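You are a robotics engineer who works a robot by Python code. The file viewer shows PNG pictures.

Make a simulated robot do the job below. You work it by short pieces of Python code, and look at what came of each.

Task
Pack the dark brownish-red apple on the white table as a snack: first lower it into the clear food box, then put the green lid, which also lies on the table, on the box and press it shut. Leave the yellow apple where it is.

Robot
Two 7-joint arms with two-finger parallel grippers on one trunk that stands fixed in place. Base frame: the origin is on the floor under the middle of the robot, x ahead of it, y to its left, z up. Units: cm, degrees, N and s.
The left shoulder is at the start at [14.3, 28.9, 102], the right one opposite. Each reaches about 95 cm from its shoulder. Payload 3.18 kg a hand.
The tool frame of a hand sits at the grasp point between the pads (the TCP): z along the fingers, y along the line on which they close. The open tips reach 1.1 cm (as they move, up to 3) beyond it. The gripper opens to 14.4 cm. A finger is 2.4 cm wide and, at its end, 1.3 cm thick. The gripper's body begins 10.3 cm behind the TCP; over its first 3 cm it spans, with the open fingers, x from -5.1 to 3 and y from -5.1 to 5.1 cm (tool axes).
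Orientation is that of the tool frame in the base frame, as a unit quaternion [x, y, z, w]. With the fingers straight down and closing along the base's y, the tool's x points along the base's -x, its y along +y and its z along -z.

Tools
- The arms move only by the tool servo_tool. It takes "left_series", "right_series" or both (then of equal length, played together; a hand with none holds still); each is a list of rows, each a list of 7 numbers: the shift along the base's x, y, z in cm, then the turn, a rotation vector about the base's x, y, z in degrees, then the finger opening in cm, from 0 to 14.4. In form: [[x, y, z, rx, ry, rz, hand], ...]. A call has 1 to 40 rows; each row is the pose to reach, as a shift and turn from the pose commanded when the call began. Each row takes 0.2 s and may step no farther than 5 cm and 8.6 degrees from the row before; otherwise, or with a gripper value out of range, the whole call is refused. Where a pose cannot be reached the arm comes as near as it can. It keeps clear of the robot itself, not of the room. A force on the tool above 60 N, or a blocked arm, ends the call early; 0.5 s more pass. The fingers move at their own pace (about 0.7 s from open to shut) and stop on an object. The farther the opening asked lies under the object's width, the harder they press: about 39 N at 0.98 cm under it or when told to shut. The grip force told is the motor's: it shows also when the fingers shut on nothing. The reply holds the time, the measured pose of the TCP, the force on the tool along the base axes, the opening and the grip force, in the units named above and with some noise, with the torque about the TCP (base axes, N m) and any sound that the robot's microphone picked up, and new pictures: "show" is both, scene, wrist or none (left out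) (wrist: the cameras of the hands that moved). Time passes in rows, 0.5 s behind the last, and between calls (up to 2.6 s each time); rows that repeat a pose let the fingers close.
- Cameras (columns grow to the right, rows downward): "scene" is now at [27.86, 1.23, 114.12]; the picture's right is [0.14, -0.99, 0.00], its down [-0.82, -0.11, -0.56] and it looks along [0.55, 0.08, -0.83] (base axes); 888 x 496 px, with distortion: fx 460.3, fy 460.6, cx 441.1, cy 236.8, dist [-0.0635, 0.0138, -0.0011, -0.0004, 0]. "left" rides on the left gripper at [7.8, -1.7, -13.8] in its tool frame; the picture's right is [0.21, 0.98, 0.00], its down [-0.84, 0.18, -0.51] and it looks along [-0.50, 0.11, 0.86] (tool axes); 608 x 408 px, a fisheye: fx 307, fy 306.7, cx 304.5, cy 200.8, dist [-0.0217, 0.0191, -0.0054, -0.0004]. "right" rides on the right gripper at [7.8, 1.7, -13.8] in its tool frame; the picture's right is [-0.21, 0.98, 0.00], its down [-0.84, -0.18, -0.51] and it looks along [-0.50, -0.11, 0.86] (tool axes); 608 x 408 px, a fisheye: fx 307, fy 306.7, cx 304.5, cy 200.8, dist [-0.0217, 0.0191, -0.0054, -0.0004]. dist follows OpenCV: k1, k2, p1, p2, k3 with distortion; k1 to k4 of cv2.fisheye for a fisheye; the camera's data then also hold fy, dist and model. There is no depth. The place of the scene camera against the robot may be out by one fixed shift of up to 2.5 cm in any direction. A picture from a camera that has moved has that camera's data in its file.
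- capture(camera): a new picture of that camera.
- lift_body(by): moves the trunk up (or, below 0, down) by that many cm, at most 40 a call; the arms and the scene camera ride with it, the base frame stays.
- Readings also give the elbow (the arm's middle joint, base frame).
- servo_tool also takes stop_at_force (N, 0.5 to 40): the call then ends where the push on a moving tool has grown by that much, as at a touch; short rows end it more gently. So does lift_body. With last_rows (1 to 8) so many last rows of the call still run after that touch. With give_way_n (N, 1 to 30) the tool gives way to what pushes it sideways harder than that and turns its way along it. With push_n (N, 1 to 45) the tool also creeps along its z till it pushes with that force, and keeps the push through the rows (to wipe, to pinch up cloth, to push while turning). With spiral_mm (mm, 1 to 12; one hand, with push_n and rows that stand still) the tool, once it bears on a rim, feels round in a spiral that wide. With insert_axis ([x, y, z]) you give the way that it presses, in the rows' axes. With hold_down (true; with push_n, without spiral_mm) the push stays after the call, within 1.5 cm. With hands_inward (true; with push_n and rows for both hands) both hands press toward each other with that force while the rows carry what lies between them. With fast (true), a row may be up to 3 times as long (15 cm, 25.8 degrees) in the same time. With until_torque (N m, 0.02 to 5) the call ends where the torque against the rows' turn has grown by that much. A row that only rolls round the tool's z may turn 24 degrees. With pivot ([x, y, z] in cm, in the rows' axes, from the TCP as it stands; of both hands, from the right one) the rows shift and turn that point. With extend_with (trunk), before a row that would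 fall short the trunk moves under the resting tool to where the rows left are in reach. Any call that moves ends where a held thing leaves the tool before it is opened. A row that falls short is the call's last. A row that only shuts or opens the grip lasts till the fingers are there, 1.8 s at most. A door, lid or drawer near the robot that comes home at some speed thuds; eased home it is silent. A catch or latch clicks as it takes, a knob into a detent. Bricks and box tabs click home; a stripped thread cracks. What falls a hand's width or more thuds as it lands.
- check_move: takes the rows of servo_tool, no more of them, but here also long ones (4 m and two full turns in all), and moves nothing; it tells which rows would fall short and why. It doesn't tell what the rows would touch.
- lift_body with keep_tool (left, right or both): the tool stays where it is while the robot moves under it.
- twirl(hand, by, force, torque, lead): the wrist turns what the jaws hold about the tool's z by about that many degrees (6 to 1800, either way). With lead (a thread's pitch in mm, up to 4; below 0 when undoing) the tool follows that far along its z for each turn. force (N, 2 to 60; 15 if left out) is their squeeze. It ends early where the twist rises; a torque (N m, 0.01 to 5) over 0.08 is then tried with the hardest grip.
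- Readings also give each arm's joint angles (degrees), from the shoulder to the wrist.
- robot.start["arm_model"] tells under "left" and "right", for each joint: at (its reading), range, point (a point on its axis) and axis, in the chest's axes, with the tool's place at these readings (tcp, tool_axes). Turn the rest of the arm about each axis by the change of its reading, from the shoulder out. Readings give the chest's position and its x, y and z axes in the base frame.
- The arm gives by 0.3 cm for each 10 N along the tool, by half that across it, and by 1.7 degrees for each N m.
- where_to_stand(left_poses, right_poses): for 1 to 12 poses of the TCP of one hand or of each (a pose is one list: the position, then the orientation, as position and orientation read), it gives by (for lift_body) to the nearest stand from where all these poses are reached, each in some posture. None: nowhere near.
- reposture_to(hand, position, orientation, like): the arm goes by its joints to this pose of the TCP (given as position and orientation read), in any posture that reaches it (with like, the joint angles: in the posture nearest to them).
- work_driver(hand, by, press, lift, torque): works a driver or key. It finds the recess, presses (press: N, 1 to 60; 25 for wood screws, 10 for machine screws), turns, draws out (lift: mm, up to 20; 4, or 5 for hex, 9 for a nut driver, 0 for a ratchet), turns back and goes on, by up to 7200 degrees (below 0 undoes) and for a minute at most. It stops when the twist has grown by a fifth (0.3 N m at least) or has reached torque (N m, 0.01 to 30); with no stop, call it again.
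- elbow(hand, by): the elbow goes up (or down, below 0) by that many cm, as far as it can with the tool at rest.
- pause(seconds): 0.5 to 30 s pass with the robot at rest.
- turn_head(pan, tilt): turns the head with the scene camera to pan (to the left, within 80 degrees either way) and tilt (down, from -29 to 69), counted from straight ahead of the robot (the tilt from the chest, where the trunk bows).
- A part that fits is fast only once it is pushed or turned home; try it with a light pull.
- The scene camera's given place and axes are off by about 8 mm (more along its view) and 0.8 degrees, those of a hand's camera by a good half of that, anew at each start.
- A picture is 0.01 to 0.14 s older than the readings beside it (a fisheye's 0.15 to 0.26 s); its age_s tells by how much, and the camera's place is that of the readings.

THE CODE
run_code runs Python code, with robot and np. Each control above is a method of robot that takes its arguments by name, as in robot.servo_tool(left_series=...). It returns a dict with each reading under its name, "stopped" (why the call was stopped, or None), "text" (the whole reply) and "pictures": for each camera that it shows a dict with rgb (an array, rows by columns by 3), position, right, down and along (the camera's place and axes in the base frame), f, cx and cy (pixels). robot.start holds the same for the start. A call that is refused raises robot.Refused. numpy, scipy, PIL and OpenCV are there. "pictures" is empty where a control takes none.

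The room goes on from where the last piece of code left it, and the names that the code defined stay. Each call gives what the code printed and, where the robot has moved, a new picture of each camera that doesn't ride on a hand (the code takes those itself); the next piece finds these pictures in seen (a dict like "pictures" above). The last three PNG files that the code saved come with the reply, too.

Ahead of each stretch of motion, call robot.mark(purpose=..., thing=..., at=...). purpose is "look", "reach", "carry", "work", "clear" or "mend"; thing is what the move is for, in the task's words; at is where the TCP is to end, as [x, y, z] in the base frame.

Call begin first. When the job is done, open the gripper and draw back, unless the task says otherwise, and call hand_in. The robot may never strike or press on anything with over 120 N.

Request:
begin()

```text
The code runs in /workdir/runs/start0.
clock: 0.0
left_position: [60.34, 36.45, 101.67]
left_orientation: [0.001, 1.0, 0.001, 0.0]
left_wrist_force: [0.7, -0.5, -0.4]
left_ft_torque: [0.01, 0.01, -0.01]
left_opening: 14.39
left_finger_force: 0.0
left_joint angles: [152.6, 52.2, -100.2, 93.1, 163.8, -135.8, 93.4]
left_elbow: [34.94, 55.6, 116.03]
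right_position: [47.65, -13.52, 103.24]
right_orientation: [0.0, 1.0, 0.0, 0.0]
right_wrist_force: [-0.6, -0.4, 0.0]
right_ft_torque: [0.0, -0.02, -0.03]
right_opening: 14.36
right_finger_force: 0.1
right_joint angles: [148.9, 32.1, -82.2, 110.5, -101.1, 128.0, -141.6]
right_elbow: [41.52, -45.54, 119.64]
trunk travel left (down, up): [-10.9, 26.1]
chest position: [12.51, 0.01, 102.93]
chest axes: [[0.8905, 0.0, -0.455], [0.0, 1.0, 0.0], [0.455, 0.0, 0.8905]]
head pan, tilt: [7.8, 56.2]
at 0 s; pictures: scene
```

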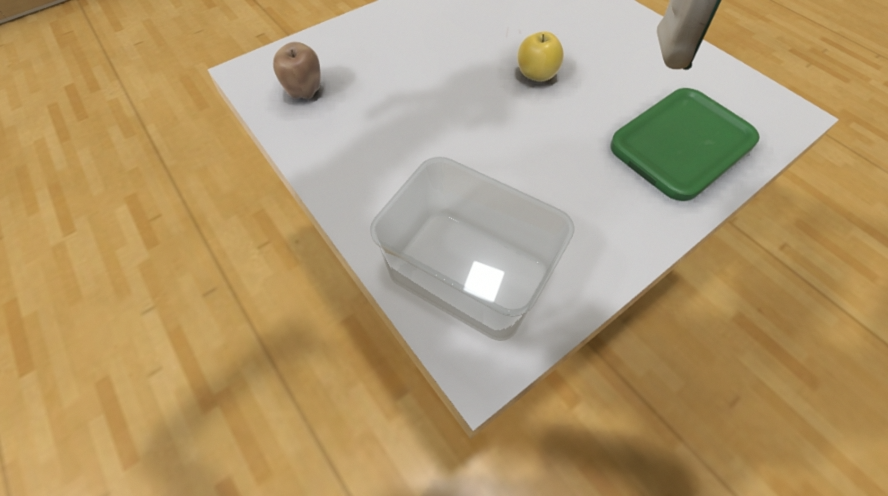

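```python
import cv2, json
from PIL import Image
print(robot.start.keys())
print(robot.start['arm_model'])
P={}
for c in ['scene','left','right']:
    r=robot.capture(camera=c)
    p=r['pictures'][c]
    P[c]=p
    print(c,{k:v for k,v in p.items() if k!='rgb'})
    Image.fromarray(p['rgb']).resize((p['rgb'].shape[1]*2,p['rgb'].shape[0]*2),Image.LANCZOS).save(f'{c}0.png')
print(r['text'])
```

```text
dict_keys(['stopped', 'text', 'clock', 'left_position', 'left_orientation', 'left_wrist_force', 'left_ft_torque', 'left_opening', 'left_finger_force', 'left_joint angles', 'left_elbow', 'right_position', 'right_orientation', 'right_wrist_force', 'right_ft_torque', 'right_opening', 'right_finger_force', 'right_joint angles', 'right_elbow', 'trunk travel left (down, up)', 'chest position', 'chest axes', 'head pan, tilt', 'pictures', 'arm_model'])
{'left': {'at': [152.58, 52.21, -100.18, 93.15, 163.82, -135.82, 93.39], 'range': [[-66.0, 170.0], [-23.0, 147.0], [-147.0, 147.0], [2.0, 144.0], [-164.0, 164.0], [-164.0, 164.0], [-172.0, 172.0]], 'point': [[2.0, 21.56, 0.0], [2.0, 28.86, 0.0], [5.08, 37.49, 5.94], [13.88, 55.74, 21.71], [20.22, 51.16, 29.73], [31.61, 36.4, 42.94], [34.12, 36.4, 38.04]], 'axis': [[0.0, -1.0, 0.0], [-0.8877, 0.0, 0.4605], [-0.2822, -0.7902, -0.544], [0.8094, 0.1083, -0.5772], [-0.4987, 0.6457, -0.5782], [-0.9974, 0.0506, 0.0517], [-0.4553, 0.0002, 0.8903]], 'slides': [False, False, False, False, False, False, False], 'tcp': [43.04, 36.4, 20.59], 'tool_axes': [[-0.8903, -0.0008, -0.4553], [-0.0006, 1.0, -0.0006], [0.4553, -0.0002, -0.8903]]}, 'right': {'at': [148.86, 32.13, -82.19, 110.49, -101.11, 128.05, -141.64], 'range': [[-66.0, 170.0], [-23.0, 147.0], [-147.0, 147.0], [2.0, 144.0], [-164.0, 164.0], [-164.0, 164.0], [-172.0, 172.0]], 'point': [[2.0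, -21.56, 0.0], [2.0, -28.86, 0.0], [6.78, -34.67, 7.92], [18.43, -45.59, 28.01], [19.81, -35.78, 33.23], [19.65, -13.57, 38.59], [22.15, -13.57, 33.69]], 'axis': [[0.0, -1.0, 0.0], [0.8559, 0.0, -0.5172], [0.438, -0.5318, 0.7248], [-0.8853, -0.1151, 0.4505], [-0.007, 0.9721, 0.2345], [-0.2508, 0.6792, -0.6898], [0.455, 0.0001, -0.8905]], 'slides': [False, False, False, False, False, False, False], 'tcp': [31.07, -13.57, 16.24], 'tool_axes': [[-0.8905, 0.0002, -0.455], [0.0001, 1.0, 0.0001], [0.455, 0.0001, -0.8905]]}}
scene {'position': array([ 27.86,   1.23, 114.12]), 'right': array([ 0.1362, -0.9907,  0.    ]), 'down': array([-0.8233, -0.1132, -0.5562]), 'along': array([ 0.551 ,  0.0757, -0.8311]), 'f': 460.3, 'cx': 441.1, 'cy': 236.8, 'fy': 460.6, 'dist': array([-0.0635,  0.0138, -0.0011, -0.0004,  0.    ]), 'model': 'radial', 'age_s': 0.05}
left {'position': array([ 52.55,  34.67, 115.39]), 'right': array([-2.087e-01,  9.780e-01, -4.000e-04]), 'down': array([0.8424, 0.1799, 0.5079]), 'along': array([ 0.4968,  0.1057, -0.8614]), 'f': 307.0, 'cx': 304.5, 'cy': 200.8, 'fy': 306.7, 'dist': array([-0.0217,  0.0191, -0.0054, -0.0004]), 'model': 'fisheye', 'age_s': 0.165}
right {'position': array([ 39.81, -11.88, 117.19]), 'right': array([2.087e-01, 9.779e-01, 3.000e-04]), 'down': array([ 0.8422, -0.1799,  0.5082]), 'along': array([ 0.4971, -0.1058, -0.8612]), 'f': 307.0, 'cx': 304.5, 'cy': 200.8, 'fy': 306.7, 'dist': array([-0.0217,  0.0191, -0.0054, -0.0004]), 'model': 'fisheye', 'age_s': 0.236}
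taken
at 0 s; pictures: scene0.png, left0.png, right0.png
```

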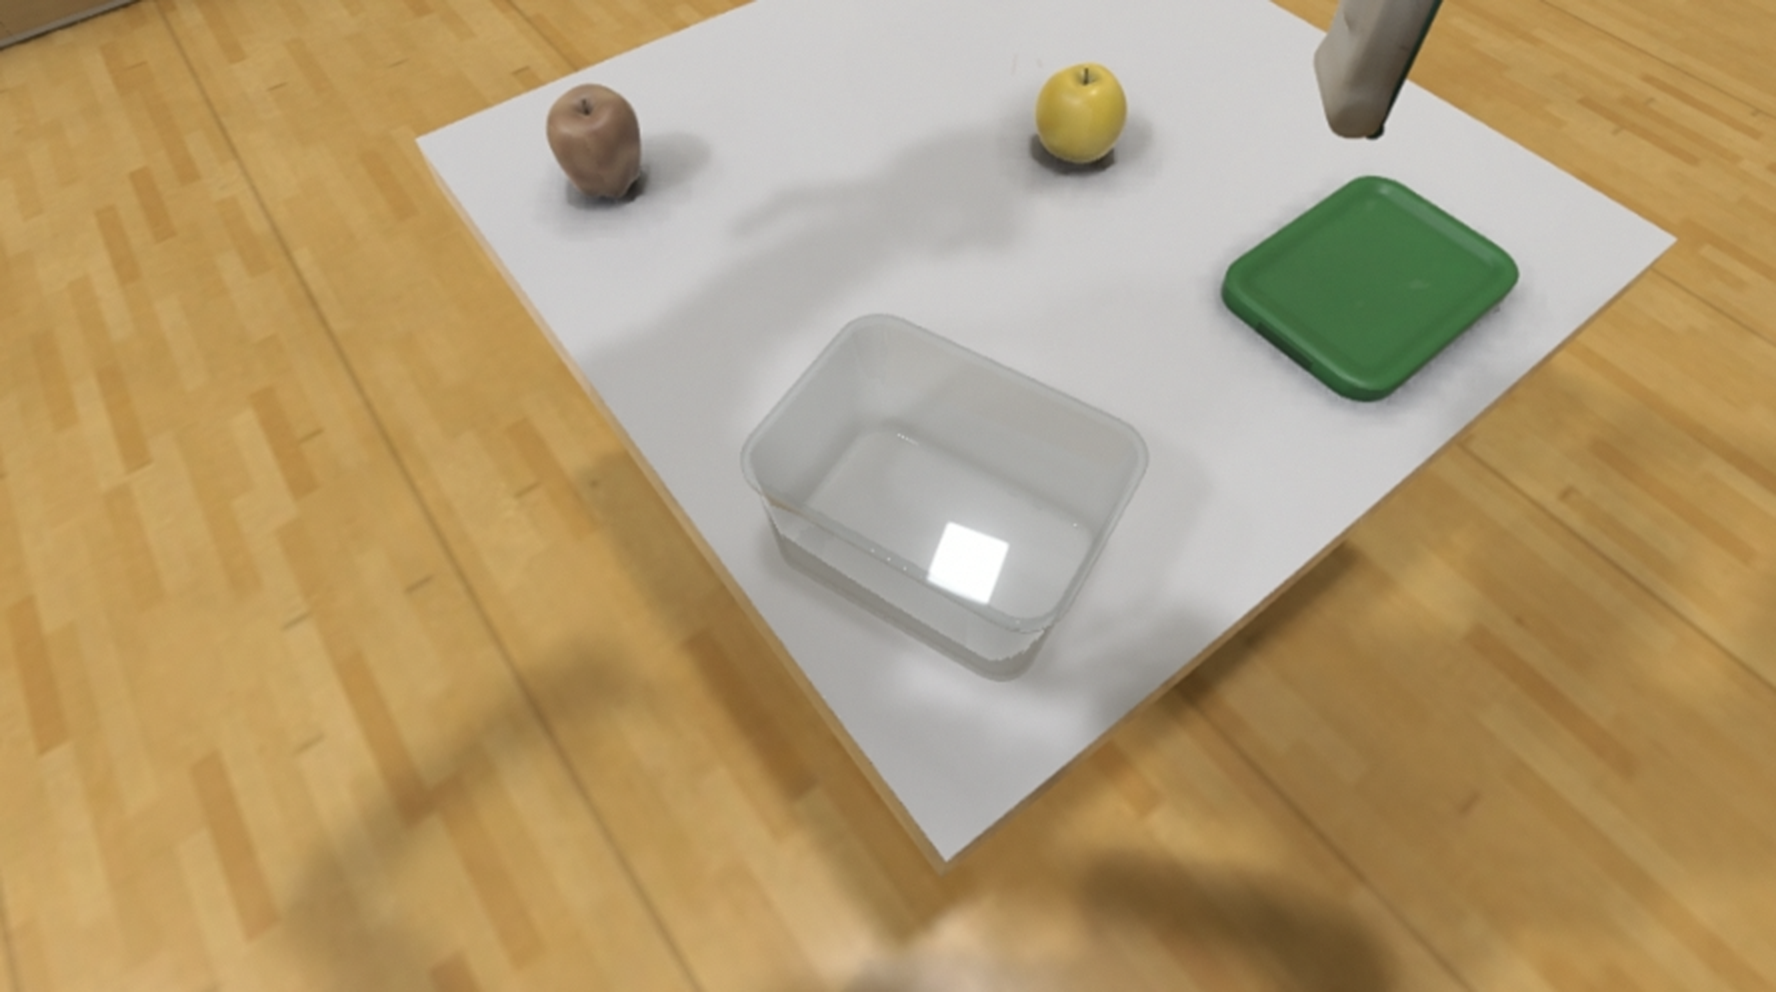

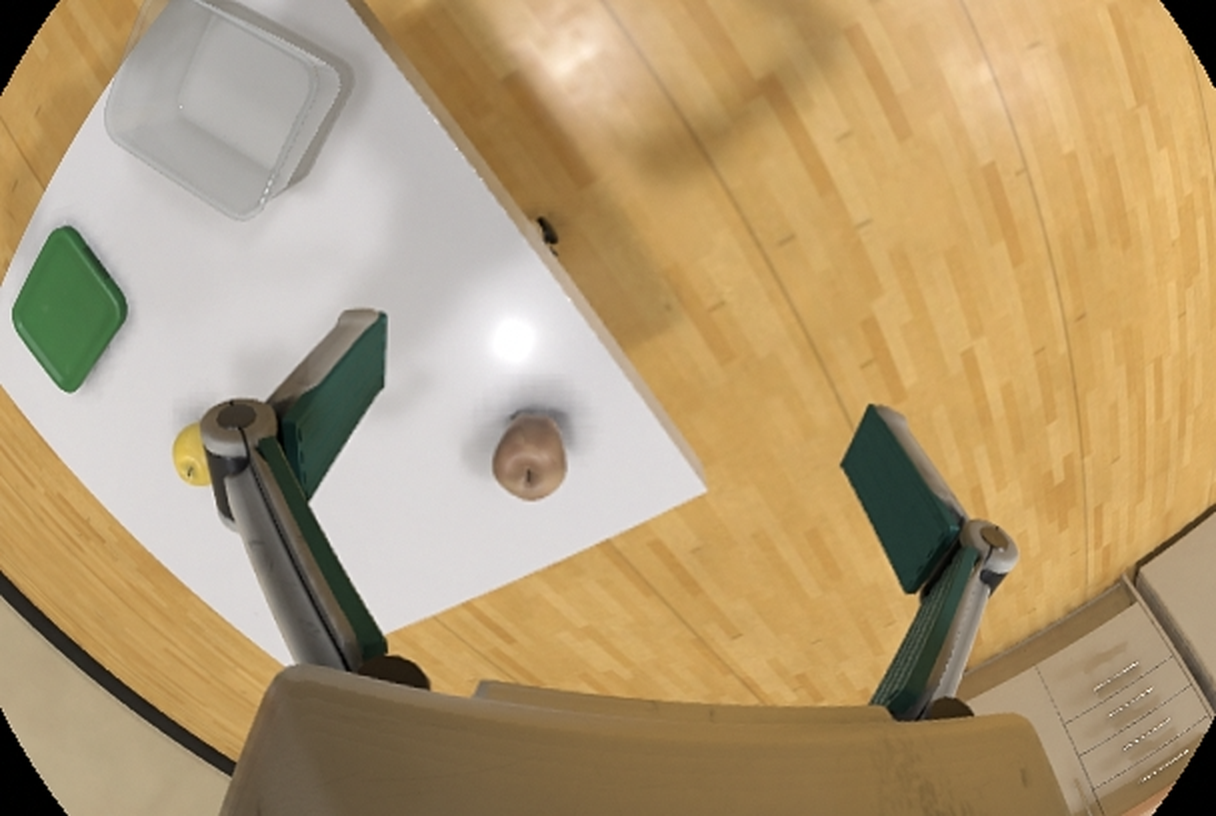

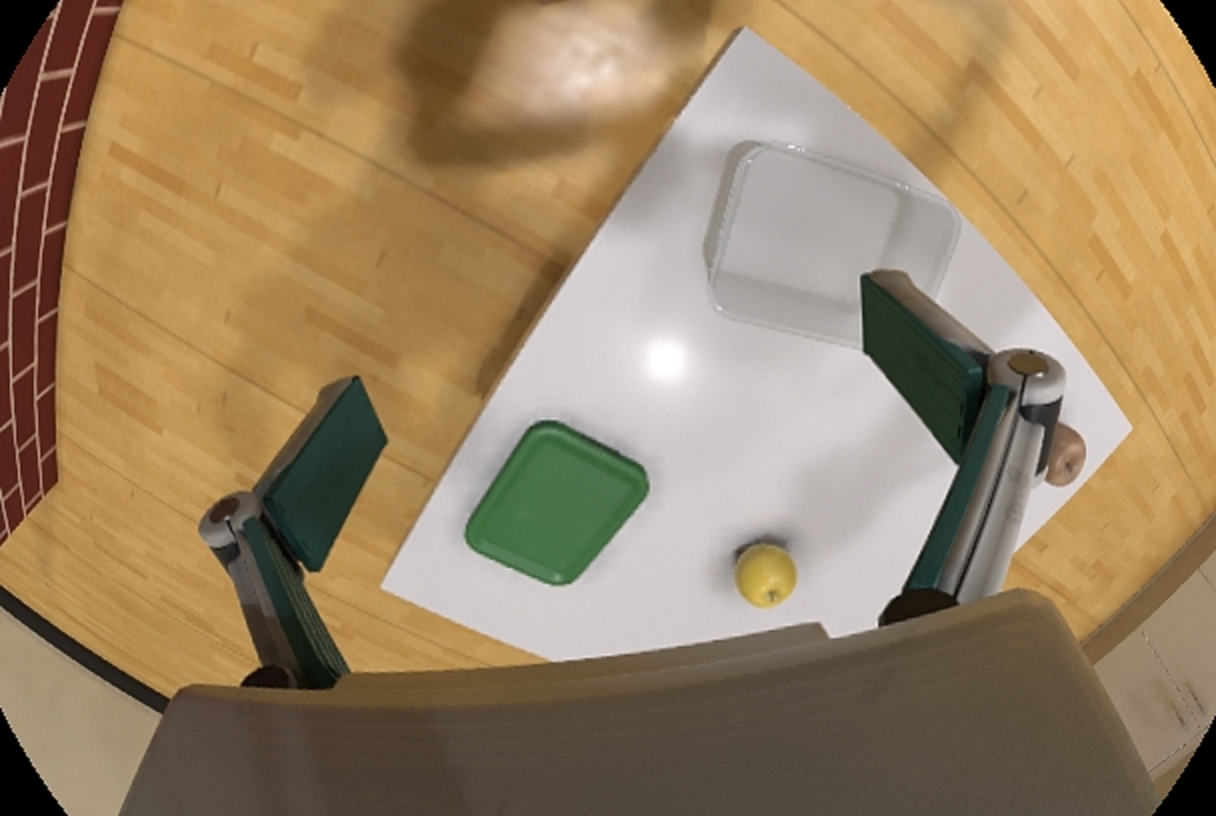

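```python
from scipy.spatial.transform import Rotation as R
from scipy.optimize import least_squares
np.set_printoptions(precision=2,suppress=True,linewidth=160)
def Kof(p): return np.array([[p['f'],0,p['cx']],[0,p['fy'],p['cy']],[0,0,1.]])
def Rof(p): return np.stack([p['right'],p['down'],p['along']],1)
def ray(p,uv):
    uv=np.array(uv,float).reshape(-1,1,2)
    if p['model']=='fisheye': n=cv2.fisheye.undistortPoints(uv,Kof(p),np.array(p['dist'],float))
    else: n=cv2.undistortPoints(uv,Kof(p),np.array(p['dist'],float))
    n=n.reshape(-1,2); d=np.c_[n,np.ones(len(n))]@Rof(p).T
    return d/np.linalg.norm(d,axis=1,keepdims=True)
def proj(p,X):
    X=np.array(X,float).reshape(-1,3); c=(X-p['position'])@Rof(p)
    if p['model']=='fisheye':
        r=np.hypot(c[:,0],c[:,1]); th=np.arctan2(r,c[:,2]); k=p['dist']
        td=th*(1+k[0]*th**2+k[1]*th**4+k[2]*th**6+k[3]*th**8); s=td/np.maximum(r,1e-9)
        return np.c_[p['f']*c[:,0]*s+p['cx'],p['fy']*c[:,1]*s+p['cy']]
    u,_=cv2.projectPoints(c,np.zeros(3),np.zeros(3),Kof(p),np.array(p['dist'],float)); return u.reshape(-1,2)
def onz(p,uv,z):
    d=ray(p,uv); t=(z-p['position'][2])/d[:,2]; return p['position']+d*t[:,None]
def tri(obs):
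    A=np.zeros((3,3));b=np.zeros(3)
    for p,uv in obs:
        d=ray(p,uv)[0]; M=np.eye(3)-np.outer(d,d); A+=M; b+=M@p['position']
    X=np.linalg.solve(A,b)
    return X,[ (proj(p,X)[0]-np.array(uv)).round(1) for p,uv in obs]
h=lambda u,v:((u+.5)/2-.5,(v+.5)/2-.5)
S,L,Rr=P['scene'],P['left'],P['right']
print('A',tri([(S,h(946,861)),(Rr,h(746,26))]))
print('B',tri([(S,h(416,139)),(L,h(707,490)),(Rr,h(1133,428))]))
print('B lr',tri([(L,h(707,490)),(Rr,h(1133,428))]))
print('C',tri([(S,h(1677,239)),(Rr,h(383,587))]))
print('red',tri([(S,h(595,140)),(L,h(530,457))]))
print('redstem',tri([(S,h(587,110)),(L,h(529,473)),(Rr,h(1068,465))]))
print('yel',tri([(S,h(1081,113)),(Rr,h(766,575))]))
print('yelstem',tri([(S,h(1085,82)),(Rr,h(772,594)),(L,h(191,469))]))
def crop(p,box,s,name,pts=None):
    x0,y0,x1,y1=box
    im=cv2.resize(np.ascontiguousarray(p['rgb'][y0:y1,x0:x1]),None,fx=s,fy=s,interpolation=cv2.INTER_CUBIC)
    if pts is not None:
        for q in pts:
            cv2.circle(im,(int(round((q[0]-x0+.5)*s-.5)),int(round((q[1]-y0+.5)*s-.5))),1,(255,0,0),-1)
    Image.fromarray(im).save(name)
crop(S,(595,70,775,215),7,'a.png')
crop(Rr,(220,195,340,305),9,'b.png')
crop(S,(355,140,590,355),5,'c.png')
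```

```text
A (array([37.31, -0.49, 66.84]), [array([-1.1, -1.6]), array([-0.9, -0.7])])
B (array([90.96, 53.21, 63.71]), [array([-6.1,  1. ]), array([-2. , -0.4]), array([-1.4,  1.7])])
B lr (array([90.66, 53.65, 63.81]), [array([ 0.4, -0.9]), array([-0. ,  0.7])])
C (array([ 87.13, -50.64,  69.14]), [array([-2.1, -2. ]), array([-1.3, -1. ])])
red (array([89.01, 34.11, 66.41]), [array([-1.4,  1.9]), array([-1.3,  1.5])])
redstem (array([87.46, 34.07, 70.43]), [array([-6.7,  1.5]), array([-2.3, -0.4]), array([-2. ,  2.1])])
yel (array([91.16, -5.34, 71.65]), [array([-0.4, -0.8]), array([-0.5, -0.4])])
yelstem (array([97.8 , -4.96, 69.49]), [array([-6.6,  2. ]), array([-2.5,  1.4]), array([-1.8,  0.1])])
at 0 s; pictures: a.png, b.png, c.png
```

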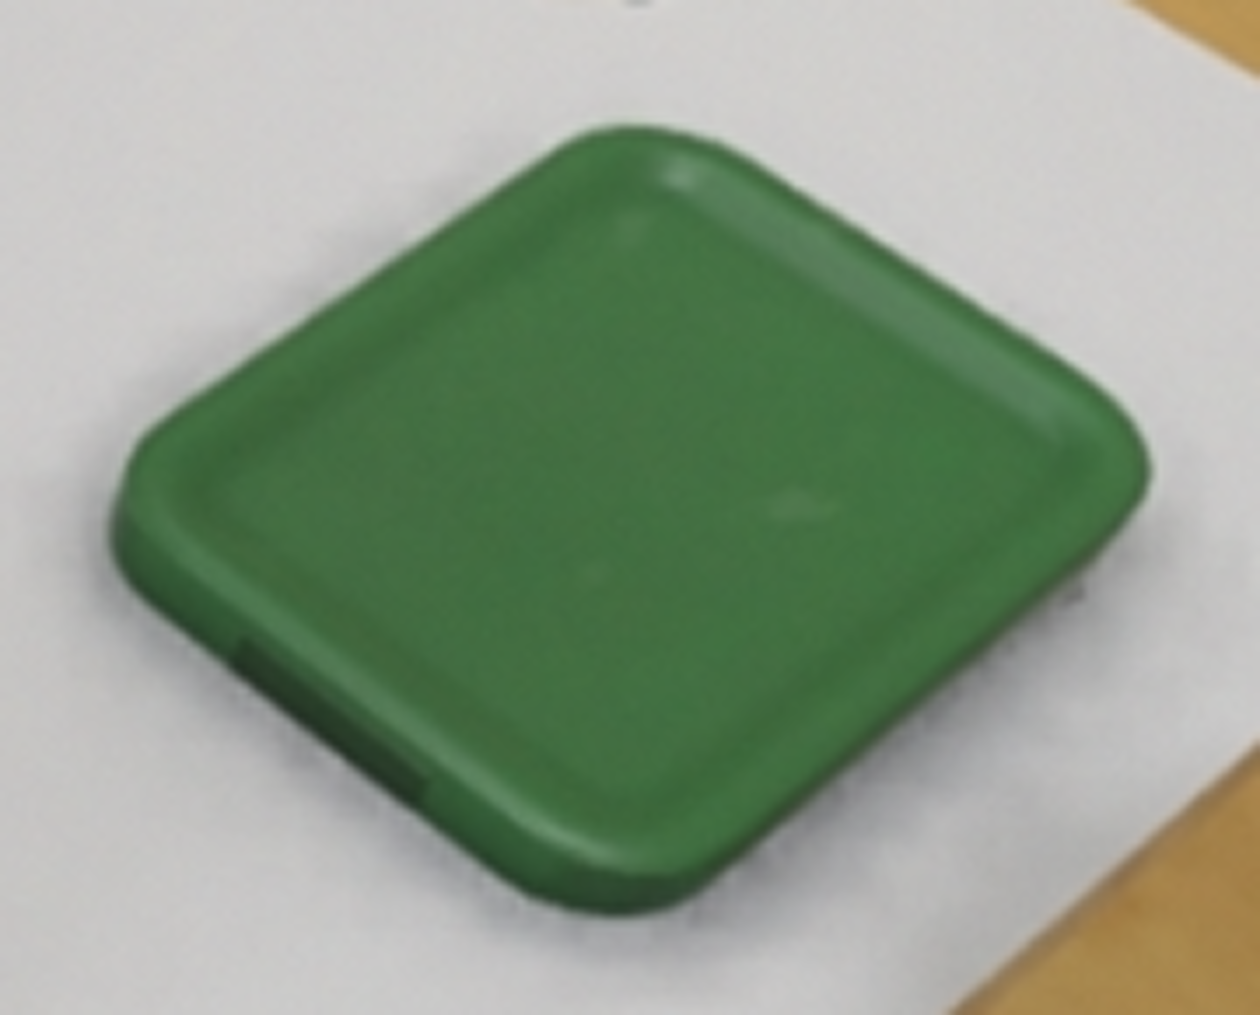

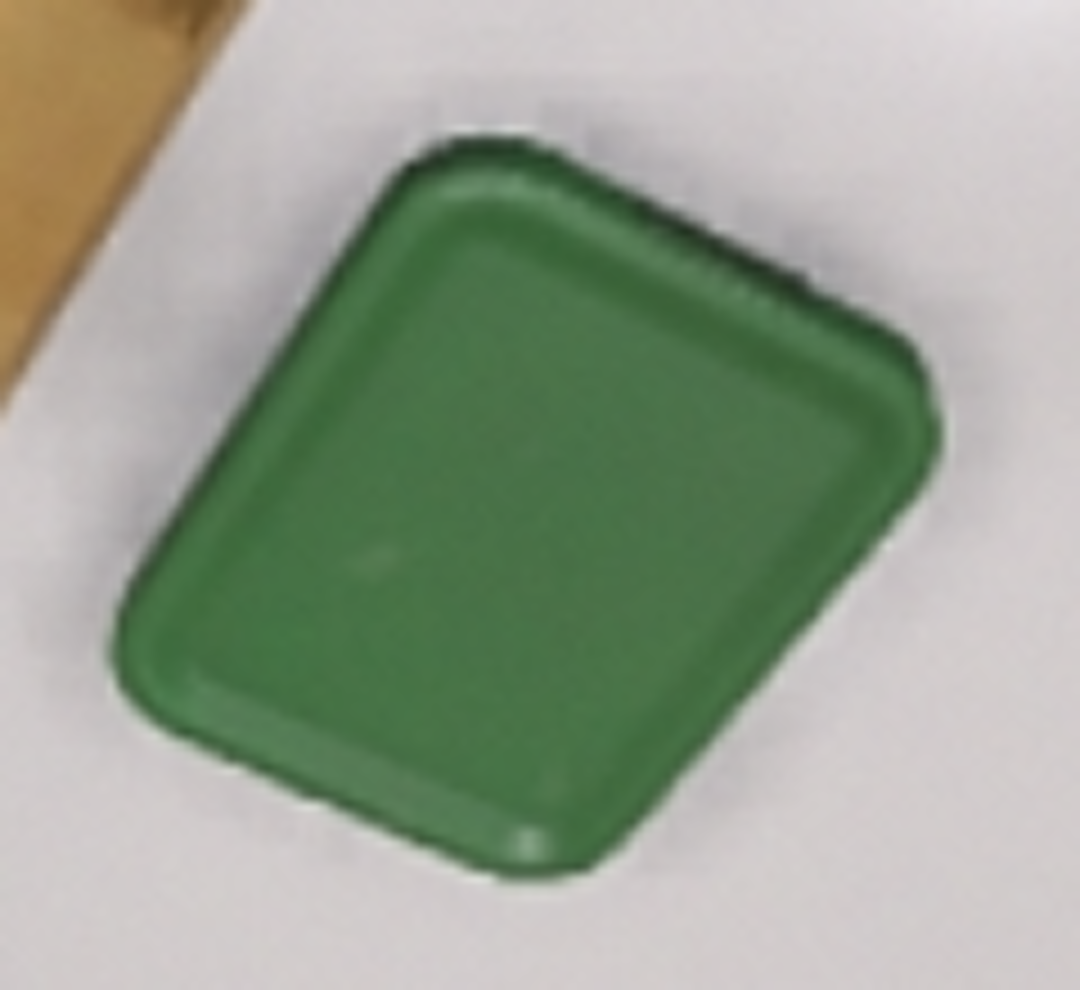

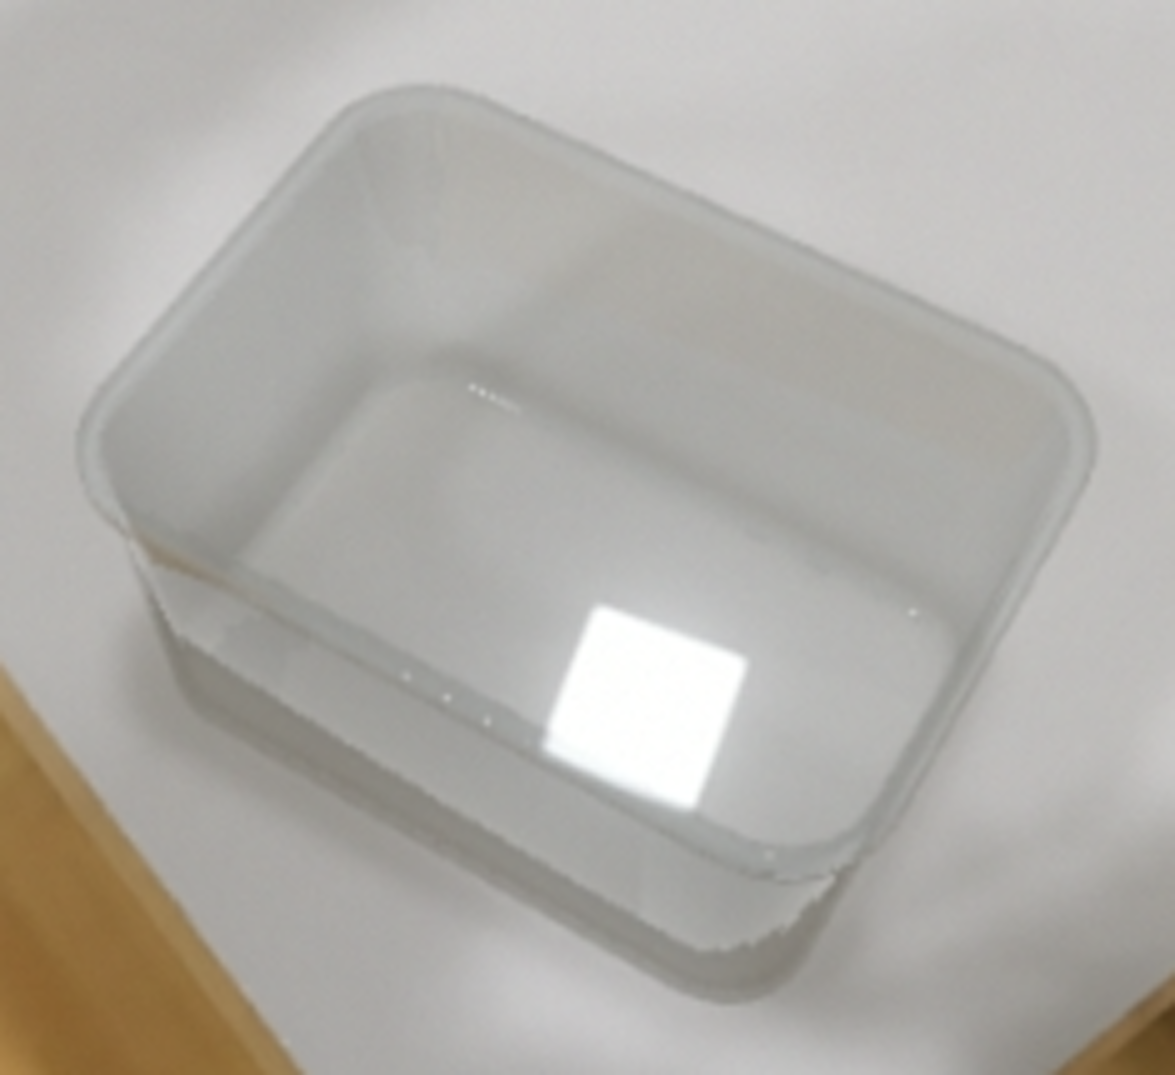

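```python
def avgcap(c,n=6):
    ims=[]
    for i in range(n):
        p=robot.capture(camera=c)['pictures'][c]; ims.append(p['rgb'].astype(float))
    p=dict(p); p['f32']=np.mean(ims,0); p['rgb']=p['f32'].round().astype(np.uint8); return p
S,L,Rr=[avgcap(c) for c in ['scene','left','right']]
def greenmask(p):
    a=p['rgb'].astype(float); g=(a[...,1]-(a[...,0]+a[...,2])/2)/(a.sum(2)+1)
    return g
for nm,p,seed in [('S',S,(685,140)),('R',Rr,(278,250)),('L',L,(35,155))]:
    m=(greenmask(p)>0.05).astype(np.uint8)
    n,lab=cv2.connectedComponents(m); mm=(lab==lab[seed[1],seed[0]]).astype(np.uint8)
    c=max(cv2.findContours(mm,cv2.RETR_EXTERNAL,cv2.CHAIN_APPROX_NONE)[0],key=len).reshape(-1,2)
    for z in [62,64,66,68]:
        X=onz(p,c,z); print(nm,z,cv2.minAreaRect(X[:,:2].astype(np.float32)))
crop(L,(0,0,200,210),5,'a.png')
crop(Rr,(335,0,535,200),5,'b.png')
crop(S,(630,0,740,90),9,'c.png')
```

```text
S 62 ((86.91981506347656, -30.700252532958984), (16.46402931213379, 24.871204376220703), 46.0245475769043)
S 64 ((84.65352630615234, -29.474994659423828), (15.832269668579102, 23.916810989379883), 46.02445983886719)
S 66 ((82.38722229003906, -28.249731063842773), (15.200496673583984, 22.962434768676758), 46.02445602416992)
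S 68 ((80.12091064453125, -27.02446746826172), (14.568717956542969, 22.00804901123047), 46.02444839477539)
R 62 ((85.12738800048828, -28.398061752319336), (16.226123809814453, 23.093870162963867), 46.083614349365234)
R 64 ((83.48515319824219, -27.799470901489258), (15.638113975524902, 22.256986618041992), 46.083621978759766)
R 66 ((81.84291076660156, -27.200878143310547), (15.050104141235352, 21.420093536376953), 46.08359909057617)
R 68 ((80.20068359375, -26.60228729248047), (14.462096214294434, 20.58321189880371), 46.08363342285156)
L 62 ((85.05855560302734, -30.152997970581055), (16.20220947265625, 24.119182586669922), 44.2150764465332)
L 64 ((83.84075927734375, -27.724727630615234), (15.595295906066895, 23.21563148498535), 44.215293884277344)
L 66 ((82.62298583984375, -25.296445846557617), (14.98835563659668, 22.312135696411133), 44.21527099609375)
L 68 ((81.40521240234375, -22.8681640625), (14.3814115524292, 21.408626556396484), 44.21523666381836)
at 0 s; pictures: a.png, b.png, c.png
```

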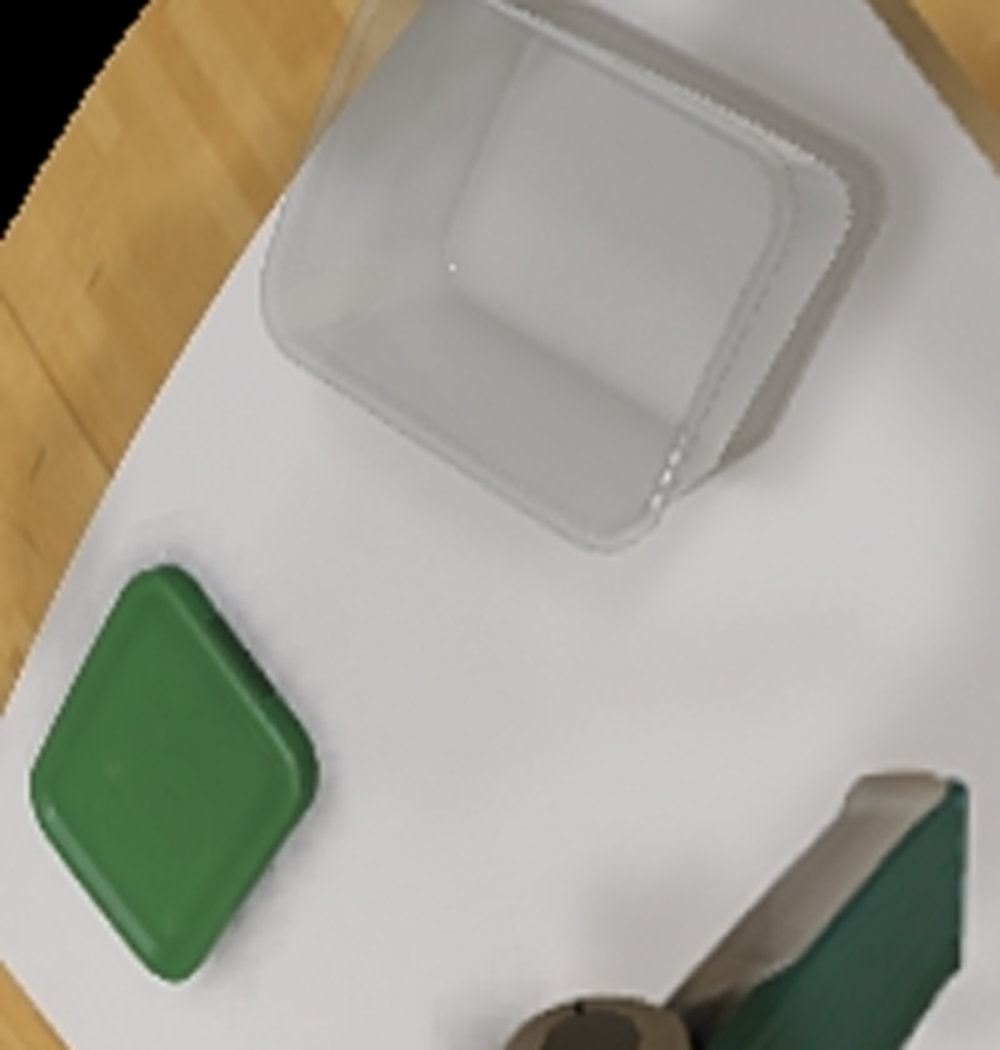

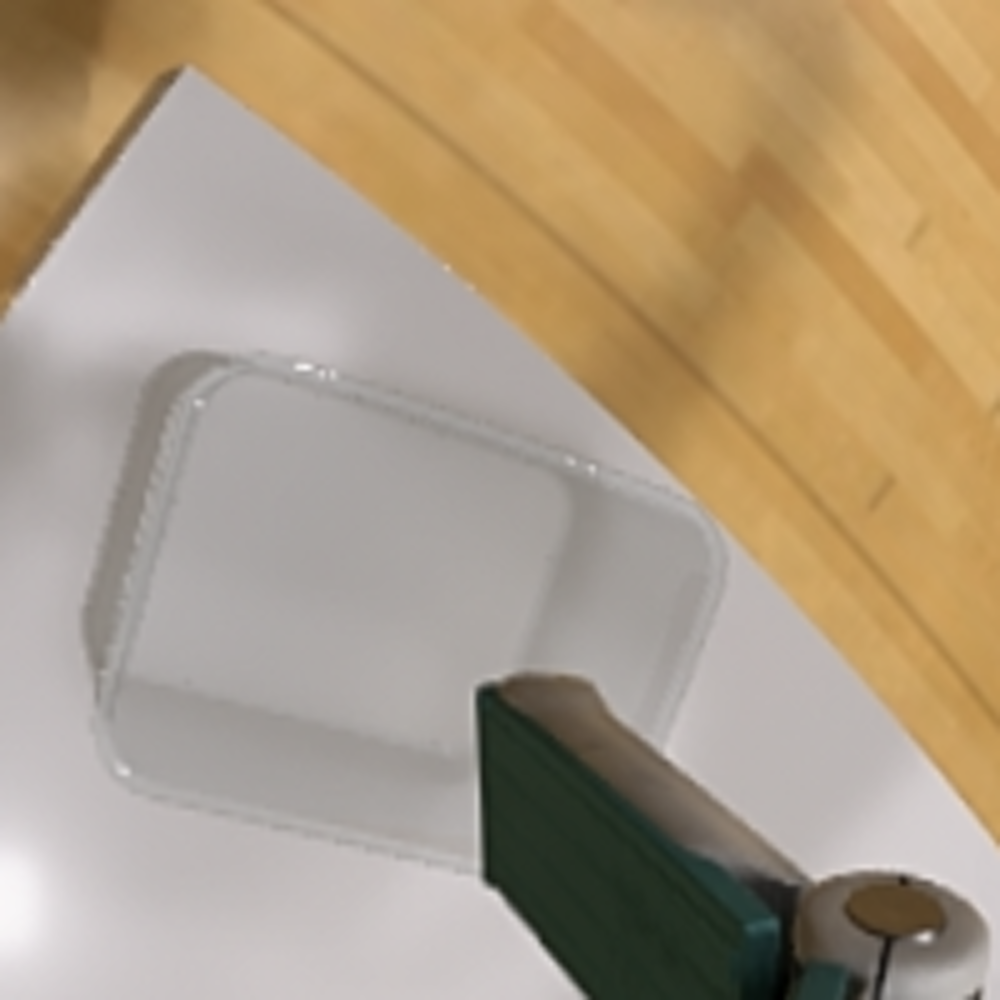

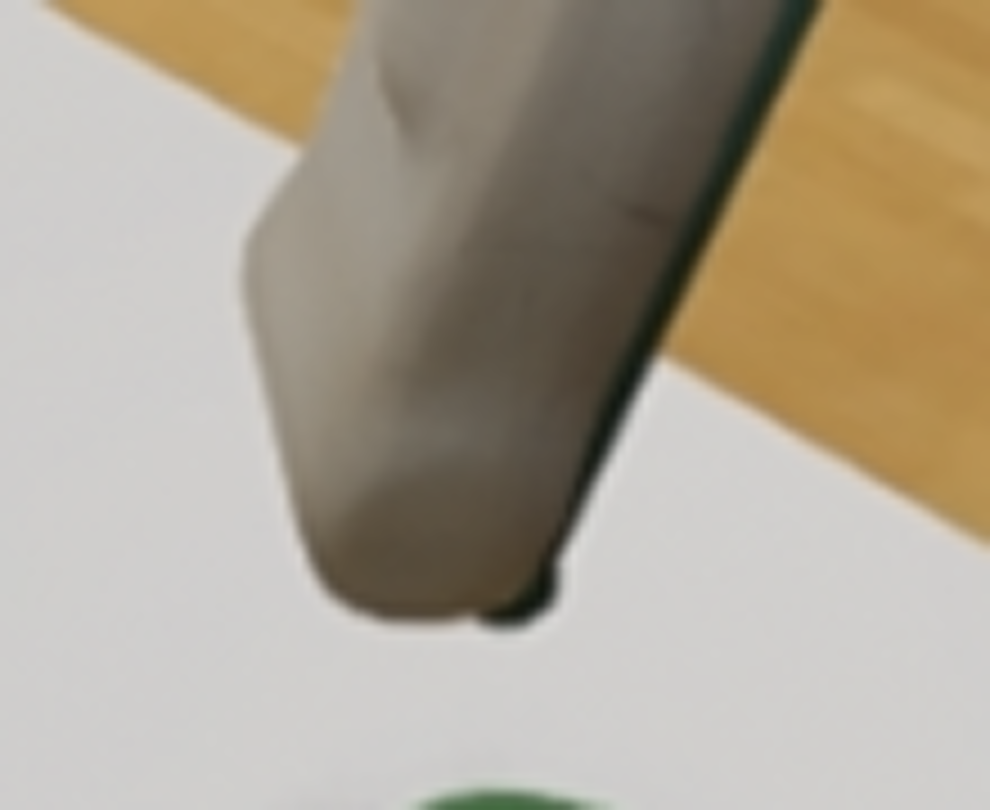

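```python
def ortho(p,z,x0,x1,y0,y1,res):
    xs=np.arange(x1,x0,-res); ys=np.arange(y1,y0,-res)
    Xg,Yg=np.meshgrid(xs,ys,indexing='ij')
    X=np.c_[Xg.ravel(),Yg.ravel(),np.full(Xg.size,z)]
    uv=proj(p,X).astype(np.float32)
    c=(X-p['position'])@Rof(p)
    bad=(c[:,2]<=0)|(np.hypot(c[:,0],c[:,1])>c[:,2]*(1.3 if p['model']!='fisheye' else 1.8))
    uv[bad]=-10
    return cv2.remap(p['rgb'],uv[:,0].reshape(Xg.shape),uv[:,1].reshape(Xg.shape),cv2.INTER_CUBIC)
o=[ortho(p,0,-20,200,-160,180,0.5) for p in (S,L,Rr)]
Image.fromarray(np.vstack(o)).save('a.png')
o=[ortho(p,63.5,30,120,-65,60,0.2) for p in (S,L,Rr)]
Image.fromarray(np.vstack(o)).save('b.png')
```

```text
at 0 s; pictures: a.png, b.png
```

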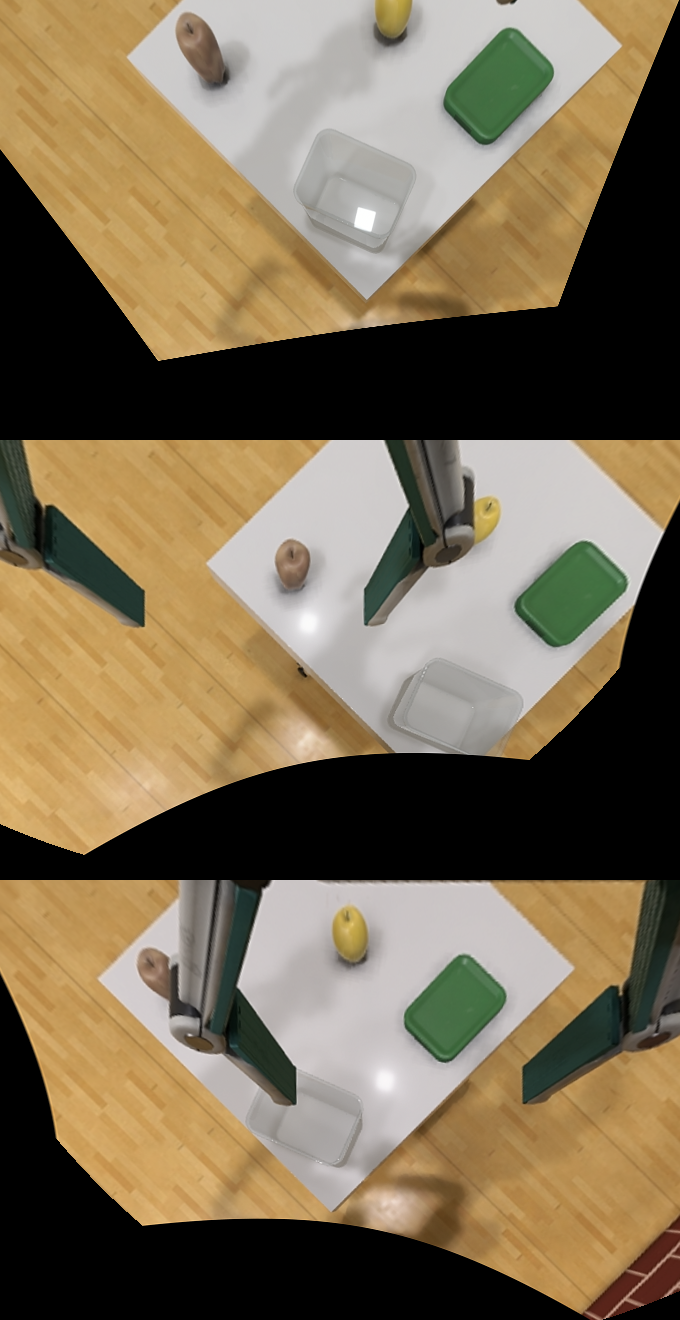

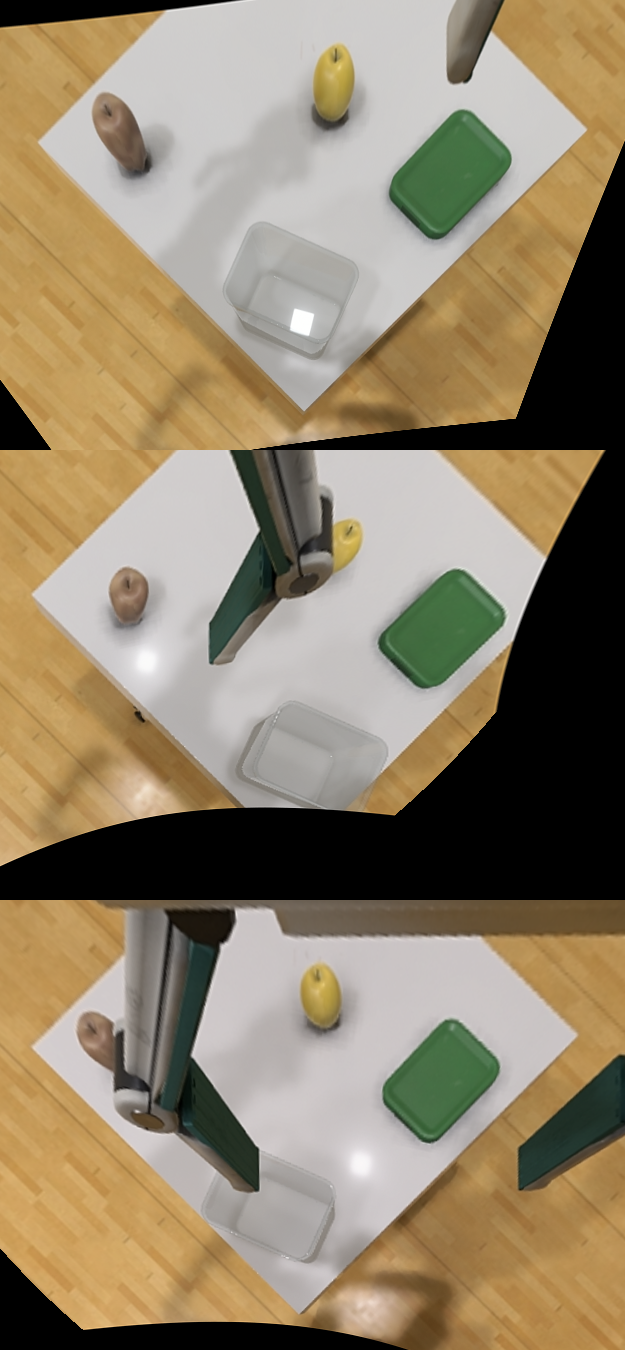

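```python
from scipy.ndimage import map_coordinates, gaussian_filter
S['cam']='scene';L['cam']='left';Rr['cam']='right'
def adj(p,c):
    q=dict(p); M=Rof(p); 
    u,_,vt=np.linalg.svd(M); M=u@vt
    q['position']=p['position']+M@c[3:6]
    M2=M@R.from_rotvec(np.radians(c[:3])).as_matrix()
    q['right'],q['down'],q['along']=M2.T; return q
def samp(img,uv): return map_coordinates(img,[uv[...,1],uv[...,0]],order=1,mode='nearest')
def edge_pts(p,uv,kind,w=5,minc=0):
    # uv: ordered curve pts; returns refined subpixel pts
    a=p.get('f32',p['rgb'].astype(float))
    t=np.gradient(uv,axis=0); t/=np.linalg.norm(t,axis=1,keepdims=True)+1e-9; n=np.c_[t[:,1],-t[:,0]]
    s=np.arange(-w,w+.01,.25); G=uv[:,None]+s[None,:,None]*n[:,None]
    if kind=='table': img=a[...,2]-0.5*a[...,0]
    elif kind=='lid': img=a[...,0]*.3+a[...,1]*.59+a[...,2]*.11
    elif kind=='green': img=a[...,1]-(a[...,0]+a[...,2])/2
    else: img=a.mean(2)
    pr=samp(gaussian_filter(img,0.6),G); g=np.abs(np.gradient(gaussian_filter(pr,(0,2)),axis=1))*4
    out=[]
    H,W=img.shape
    for i in range(len(uv)):
        if not(w<uv[i,0]<W-w-1 and w<uv[i,1]<H-w-1): continue
        k=g[i].argmax()
        if k<4 or k>len(s)-5 or g[i,k]<minc: continue
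        ww=g[i,k-4:k+5]**2; out.append(uv[i]+n[i]*(ww@s[k-4:k+5])/ww.sum())
    return np.array(out).reshape(-1,2)
def rrect(cx,cy,th,a,b,r,n=120):
    pts=[]
    for k,(sx,sy) in enumerate([(1,1),(-1,1),(-1,-1),(1,-1)]):
        for t in np.linspace(k*90,k*90+90,12): pts.append([sx*(a-r)+r*np.cos(np.radians(t)),sy*(b-r)+r*np.sin(np.radians(t))])
    pts=np.array(pts+[pts[0]]); d=np.r_[0,np.cumsum(np.linalg.norm(np.diff(pts,axis=0),axis=1))]
    s=np.linspace(0,d[-1],n,endpoint=False); pts=np.c_[np.interp(s,d,pts[:,0]),np.interp(s,d,pts[:,1])]
    c,s=np.cos(np.radians(th)),np.sin(np.radians(th)); return pts@np.array([[c,s],[-s,c]])+[cx,cy]
def sdf(X,cx,cy,th,a,b,r):
    c,s=np.cos(np.radians(th)),np.sin(np.radians(th)); d=X[:,:2]-[cx,cy]
    q=np.abs(np.c_[d@[c,s],d@[-s,c]])-[a-r,b-r]
    return np.linalg.norm(np.maximum(q,0),axis=1)+np.minimum(q.max(1),0)-r
def seg(p,a,b,z=63.5,n=30): 
    return proj(p,np.c_[np.linspace(a,b,n),np.full(n,z)])
o2w=lambda u,v,k:(120-(v-450*k)*.2,60-u*.2)
TE=[] # (pic, edge id, pts)  0:AB 1:AC 2:BD 3:CD
for p,k,e,a,b in [(S,0,0,(300,408),(42,146)),(S,0,1,(308,408),(583,133)),(S,0,2,(42,139),(160,17)),(S,0,3,(583,126),(495,40)),
  (L,1,0,(36,600),(240,802)),(L,1,2,(36,592),(170,453)),(L,1,1,(375,735+35),(545,560)),(L,1,3,(543,553),(440,453)),
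  (Rr,2,0,(298,1310),(36,1051)),(Rr,2,1,(306,1310),(574,1039)),(Rr,2,2,(36,1044),(115,960)),(Rr,2,3,(574,1031),(487,942))]:
    if p is L and e==1: a=(395,715)
    pts=edge_pts(p,seg(p,o2w(*a,k),o2w(*b,k)),'table',4,8); TE.append((p,e,pts)); print(p['cam'],e,len(pts))
def lid_outline(p,seed):
    m=(greenmask(p)>0.05).astype(np.uint8)
    n,lab=cv2.connectedComponents(m); mm=(lab==lab[seed[1],seed[0]]).astype(np.uint8)
    c=max(cv2.findContours(mm,cv2.RETR_EXTERNAL,cv2.CHAIN_APPROX_NONE)[0],key=len).reshape(-1,2).astype(float)
    c=gaussian_filter(c,(2,0),mode='wrap')[::3]
    return edge_pts(p,c,'lid',3.5,8)
LE=[(p,lid_outline(p,s)) for p,s in [(S,(685,140)),(Rr,(278,250)),(L,(35,155))]]
for p,nm in [(S,'a'),(L,'b'),(Rr,'c')]:
    pts=np.vstack([t[2] for t in TE if t[0] is p]+[t[1] for t in LE if t[0] is p])
    crop(p,(0,0,p['rgb'].shape[1],p['rgb'].shape[0]),2,nm+'.png',pts)
```

```text
scene 0 30
scene 1 30
scene 2 29
scene 3 30
left 0 30
left 2 30
left 1 2
left 3 28
right 0 30
right 1 30
right 2 30
right 3 30
at 0 s; pictures: a.png, b.png, c.png
```

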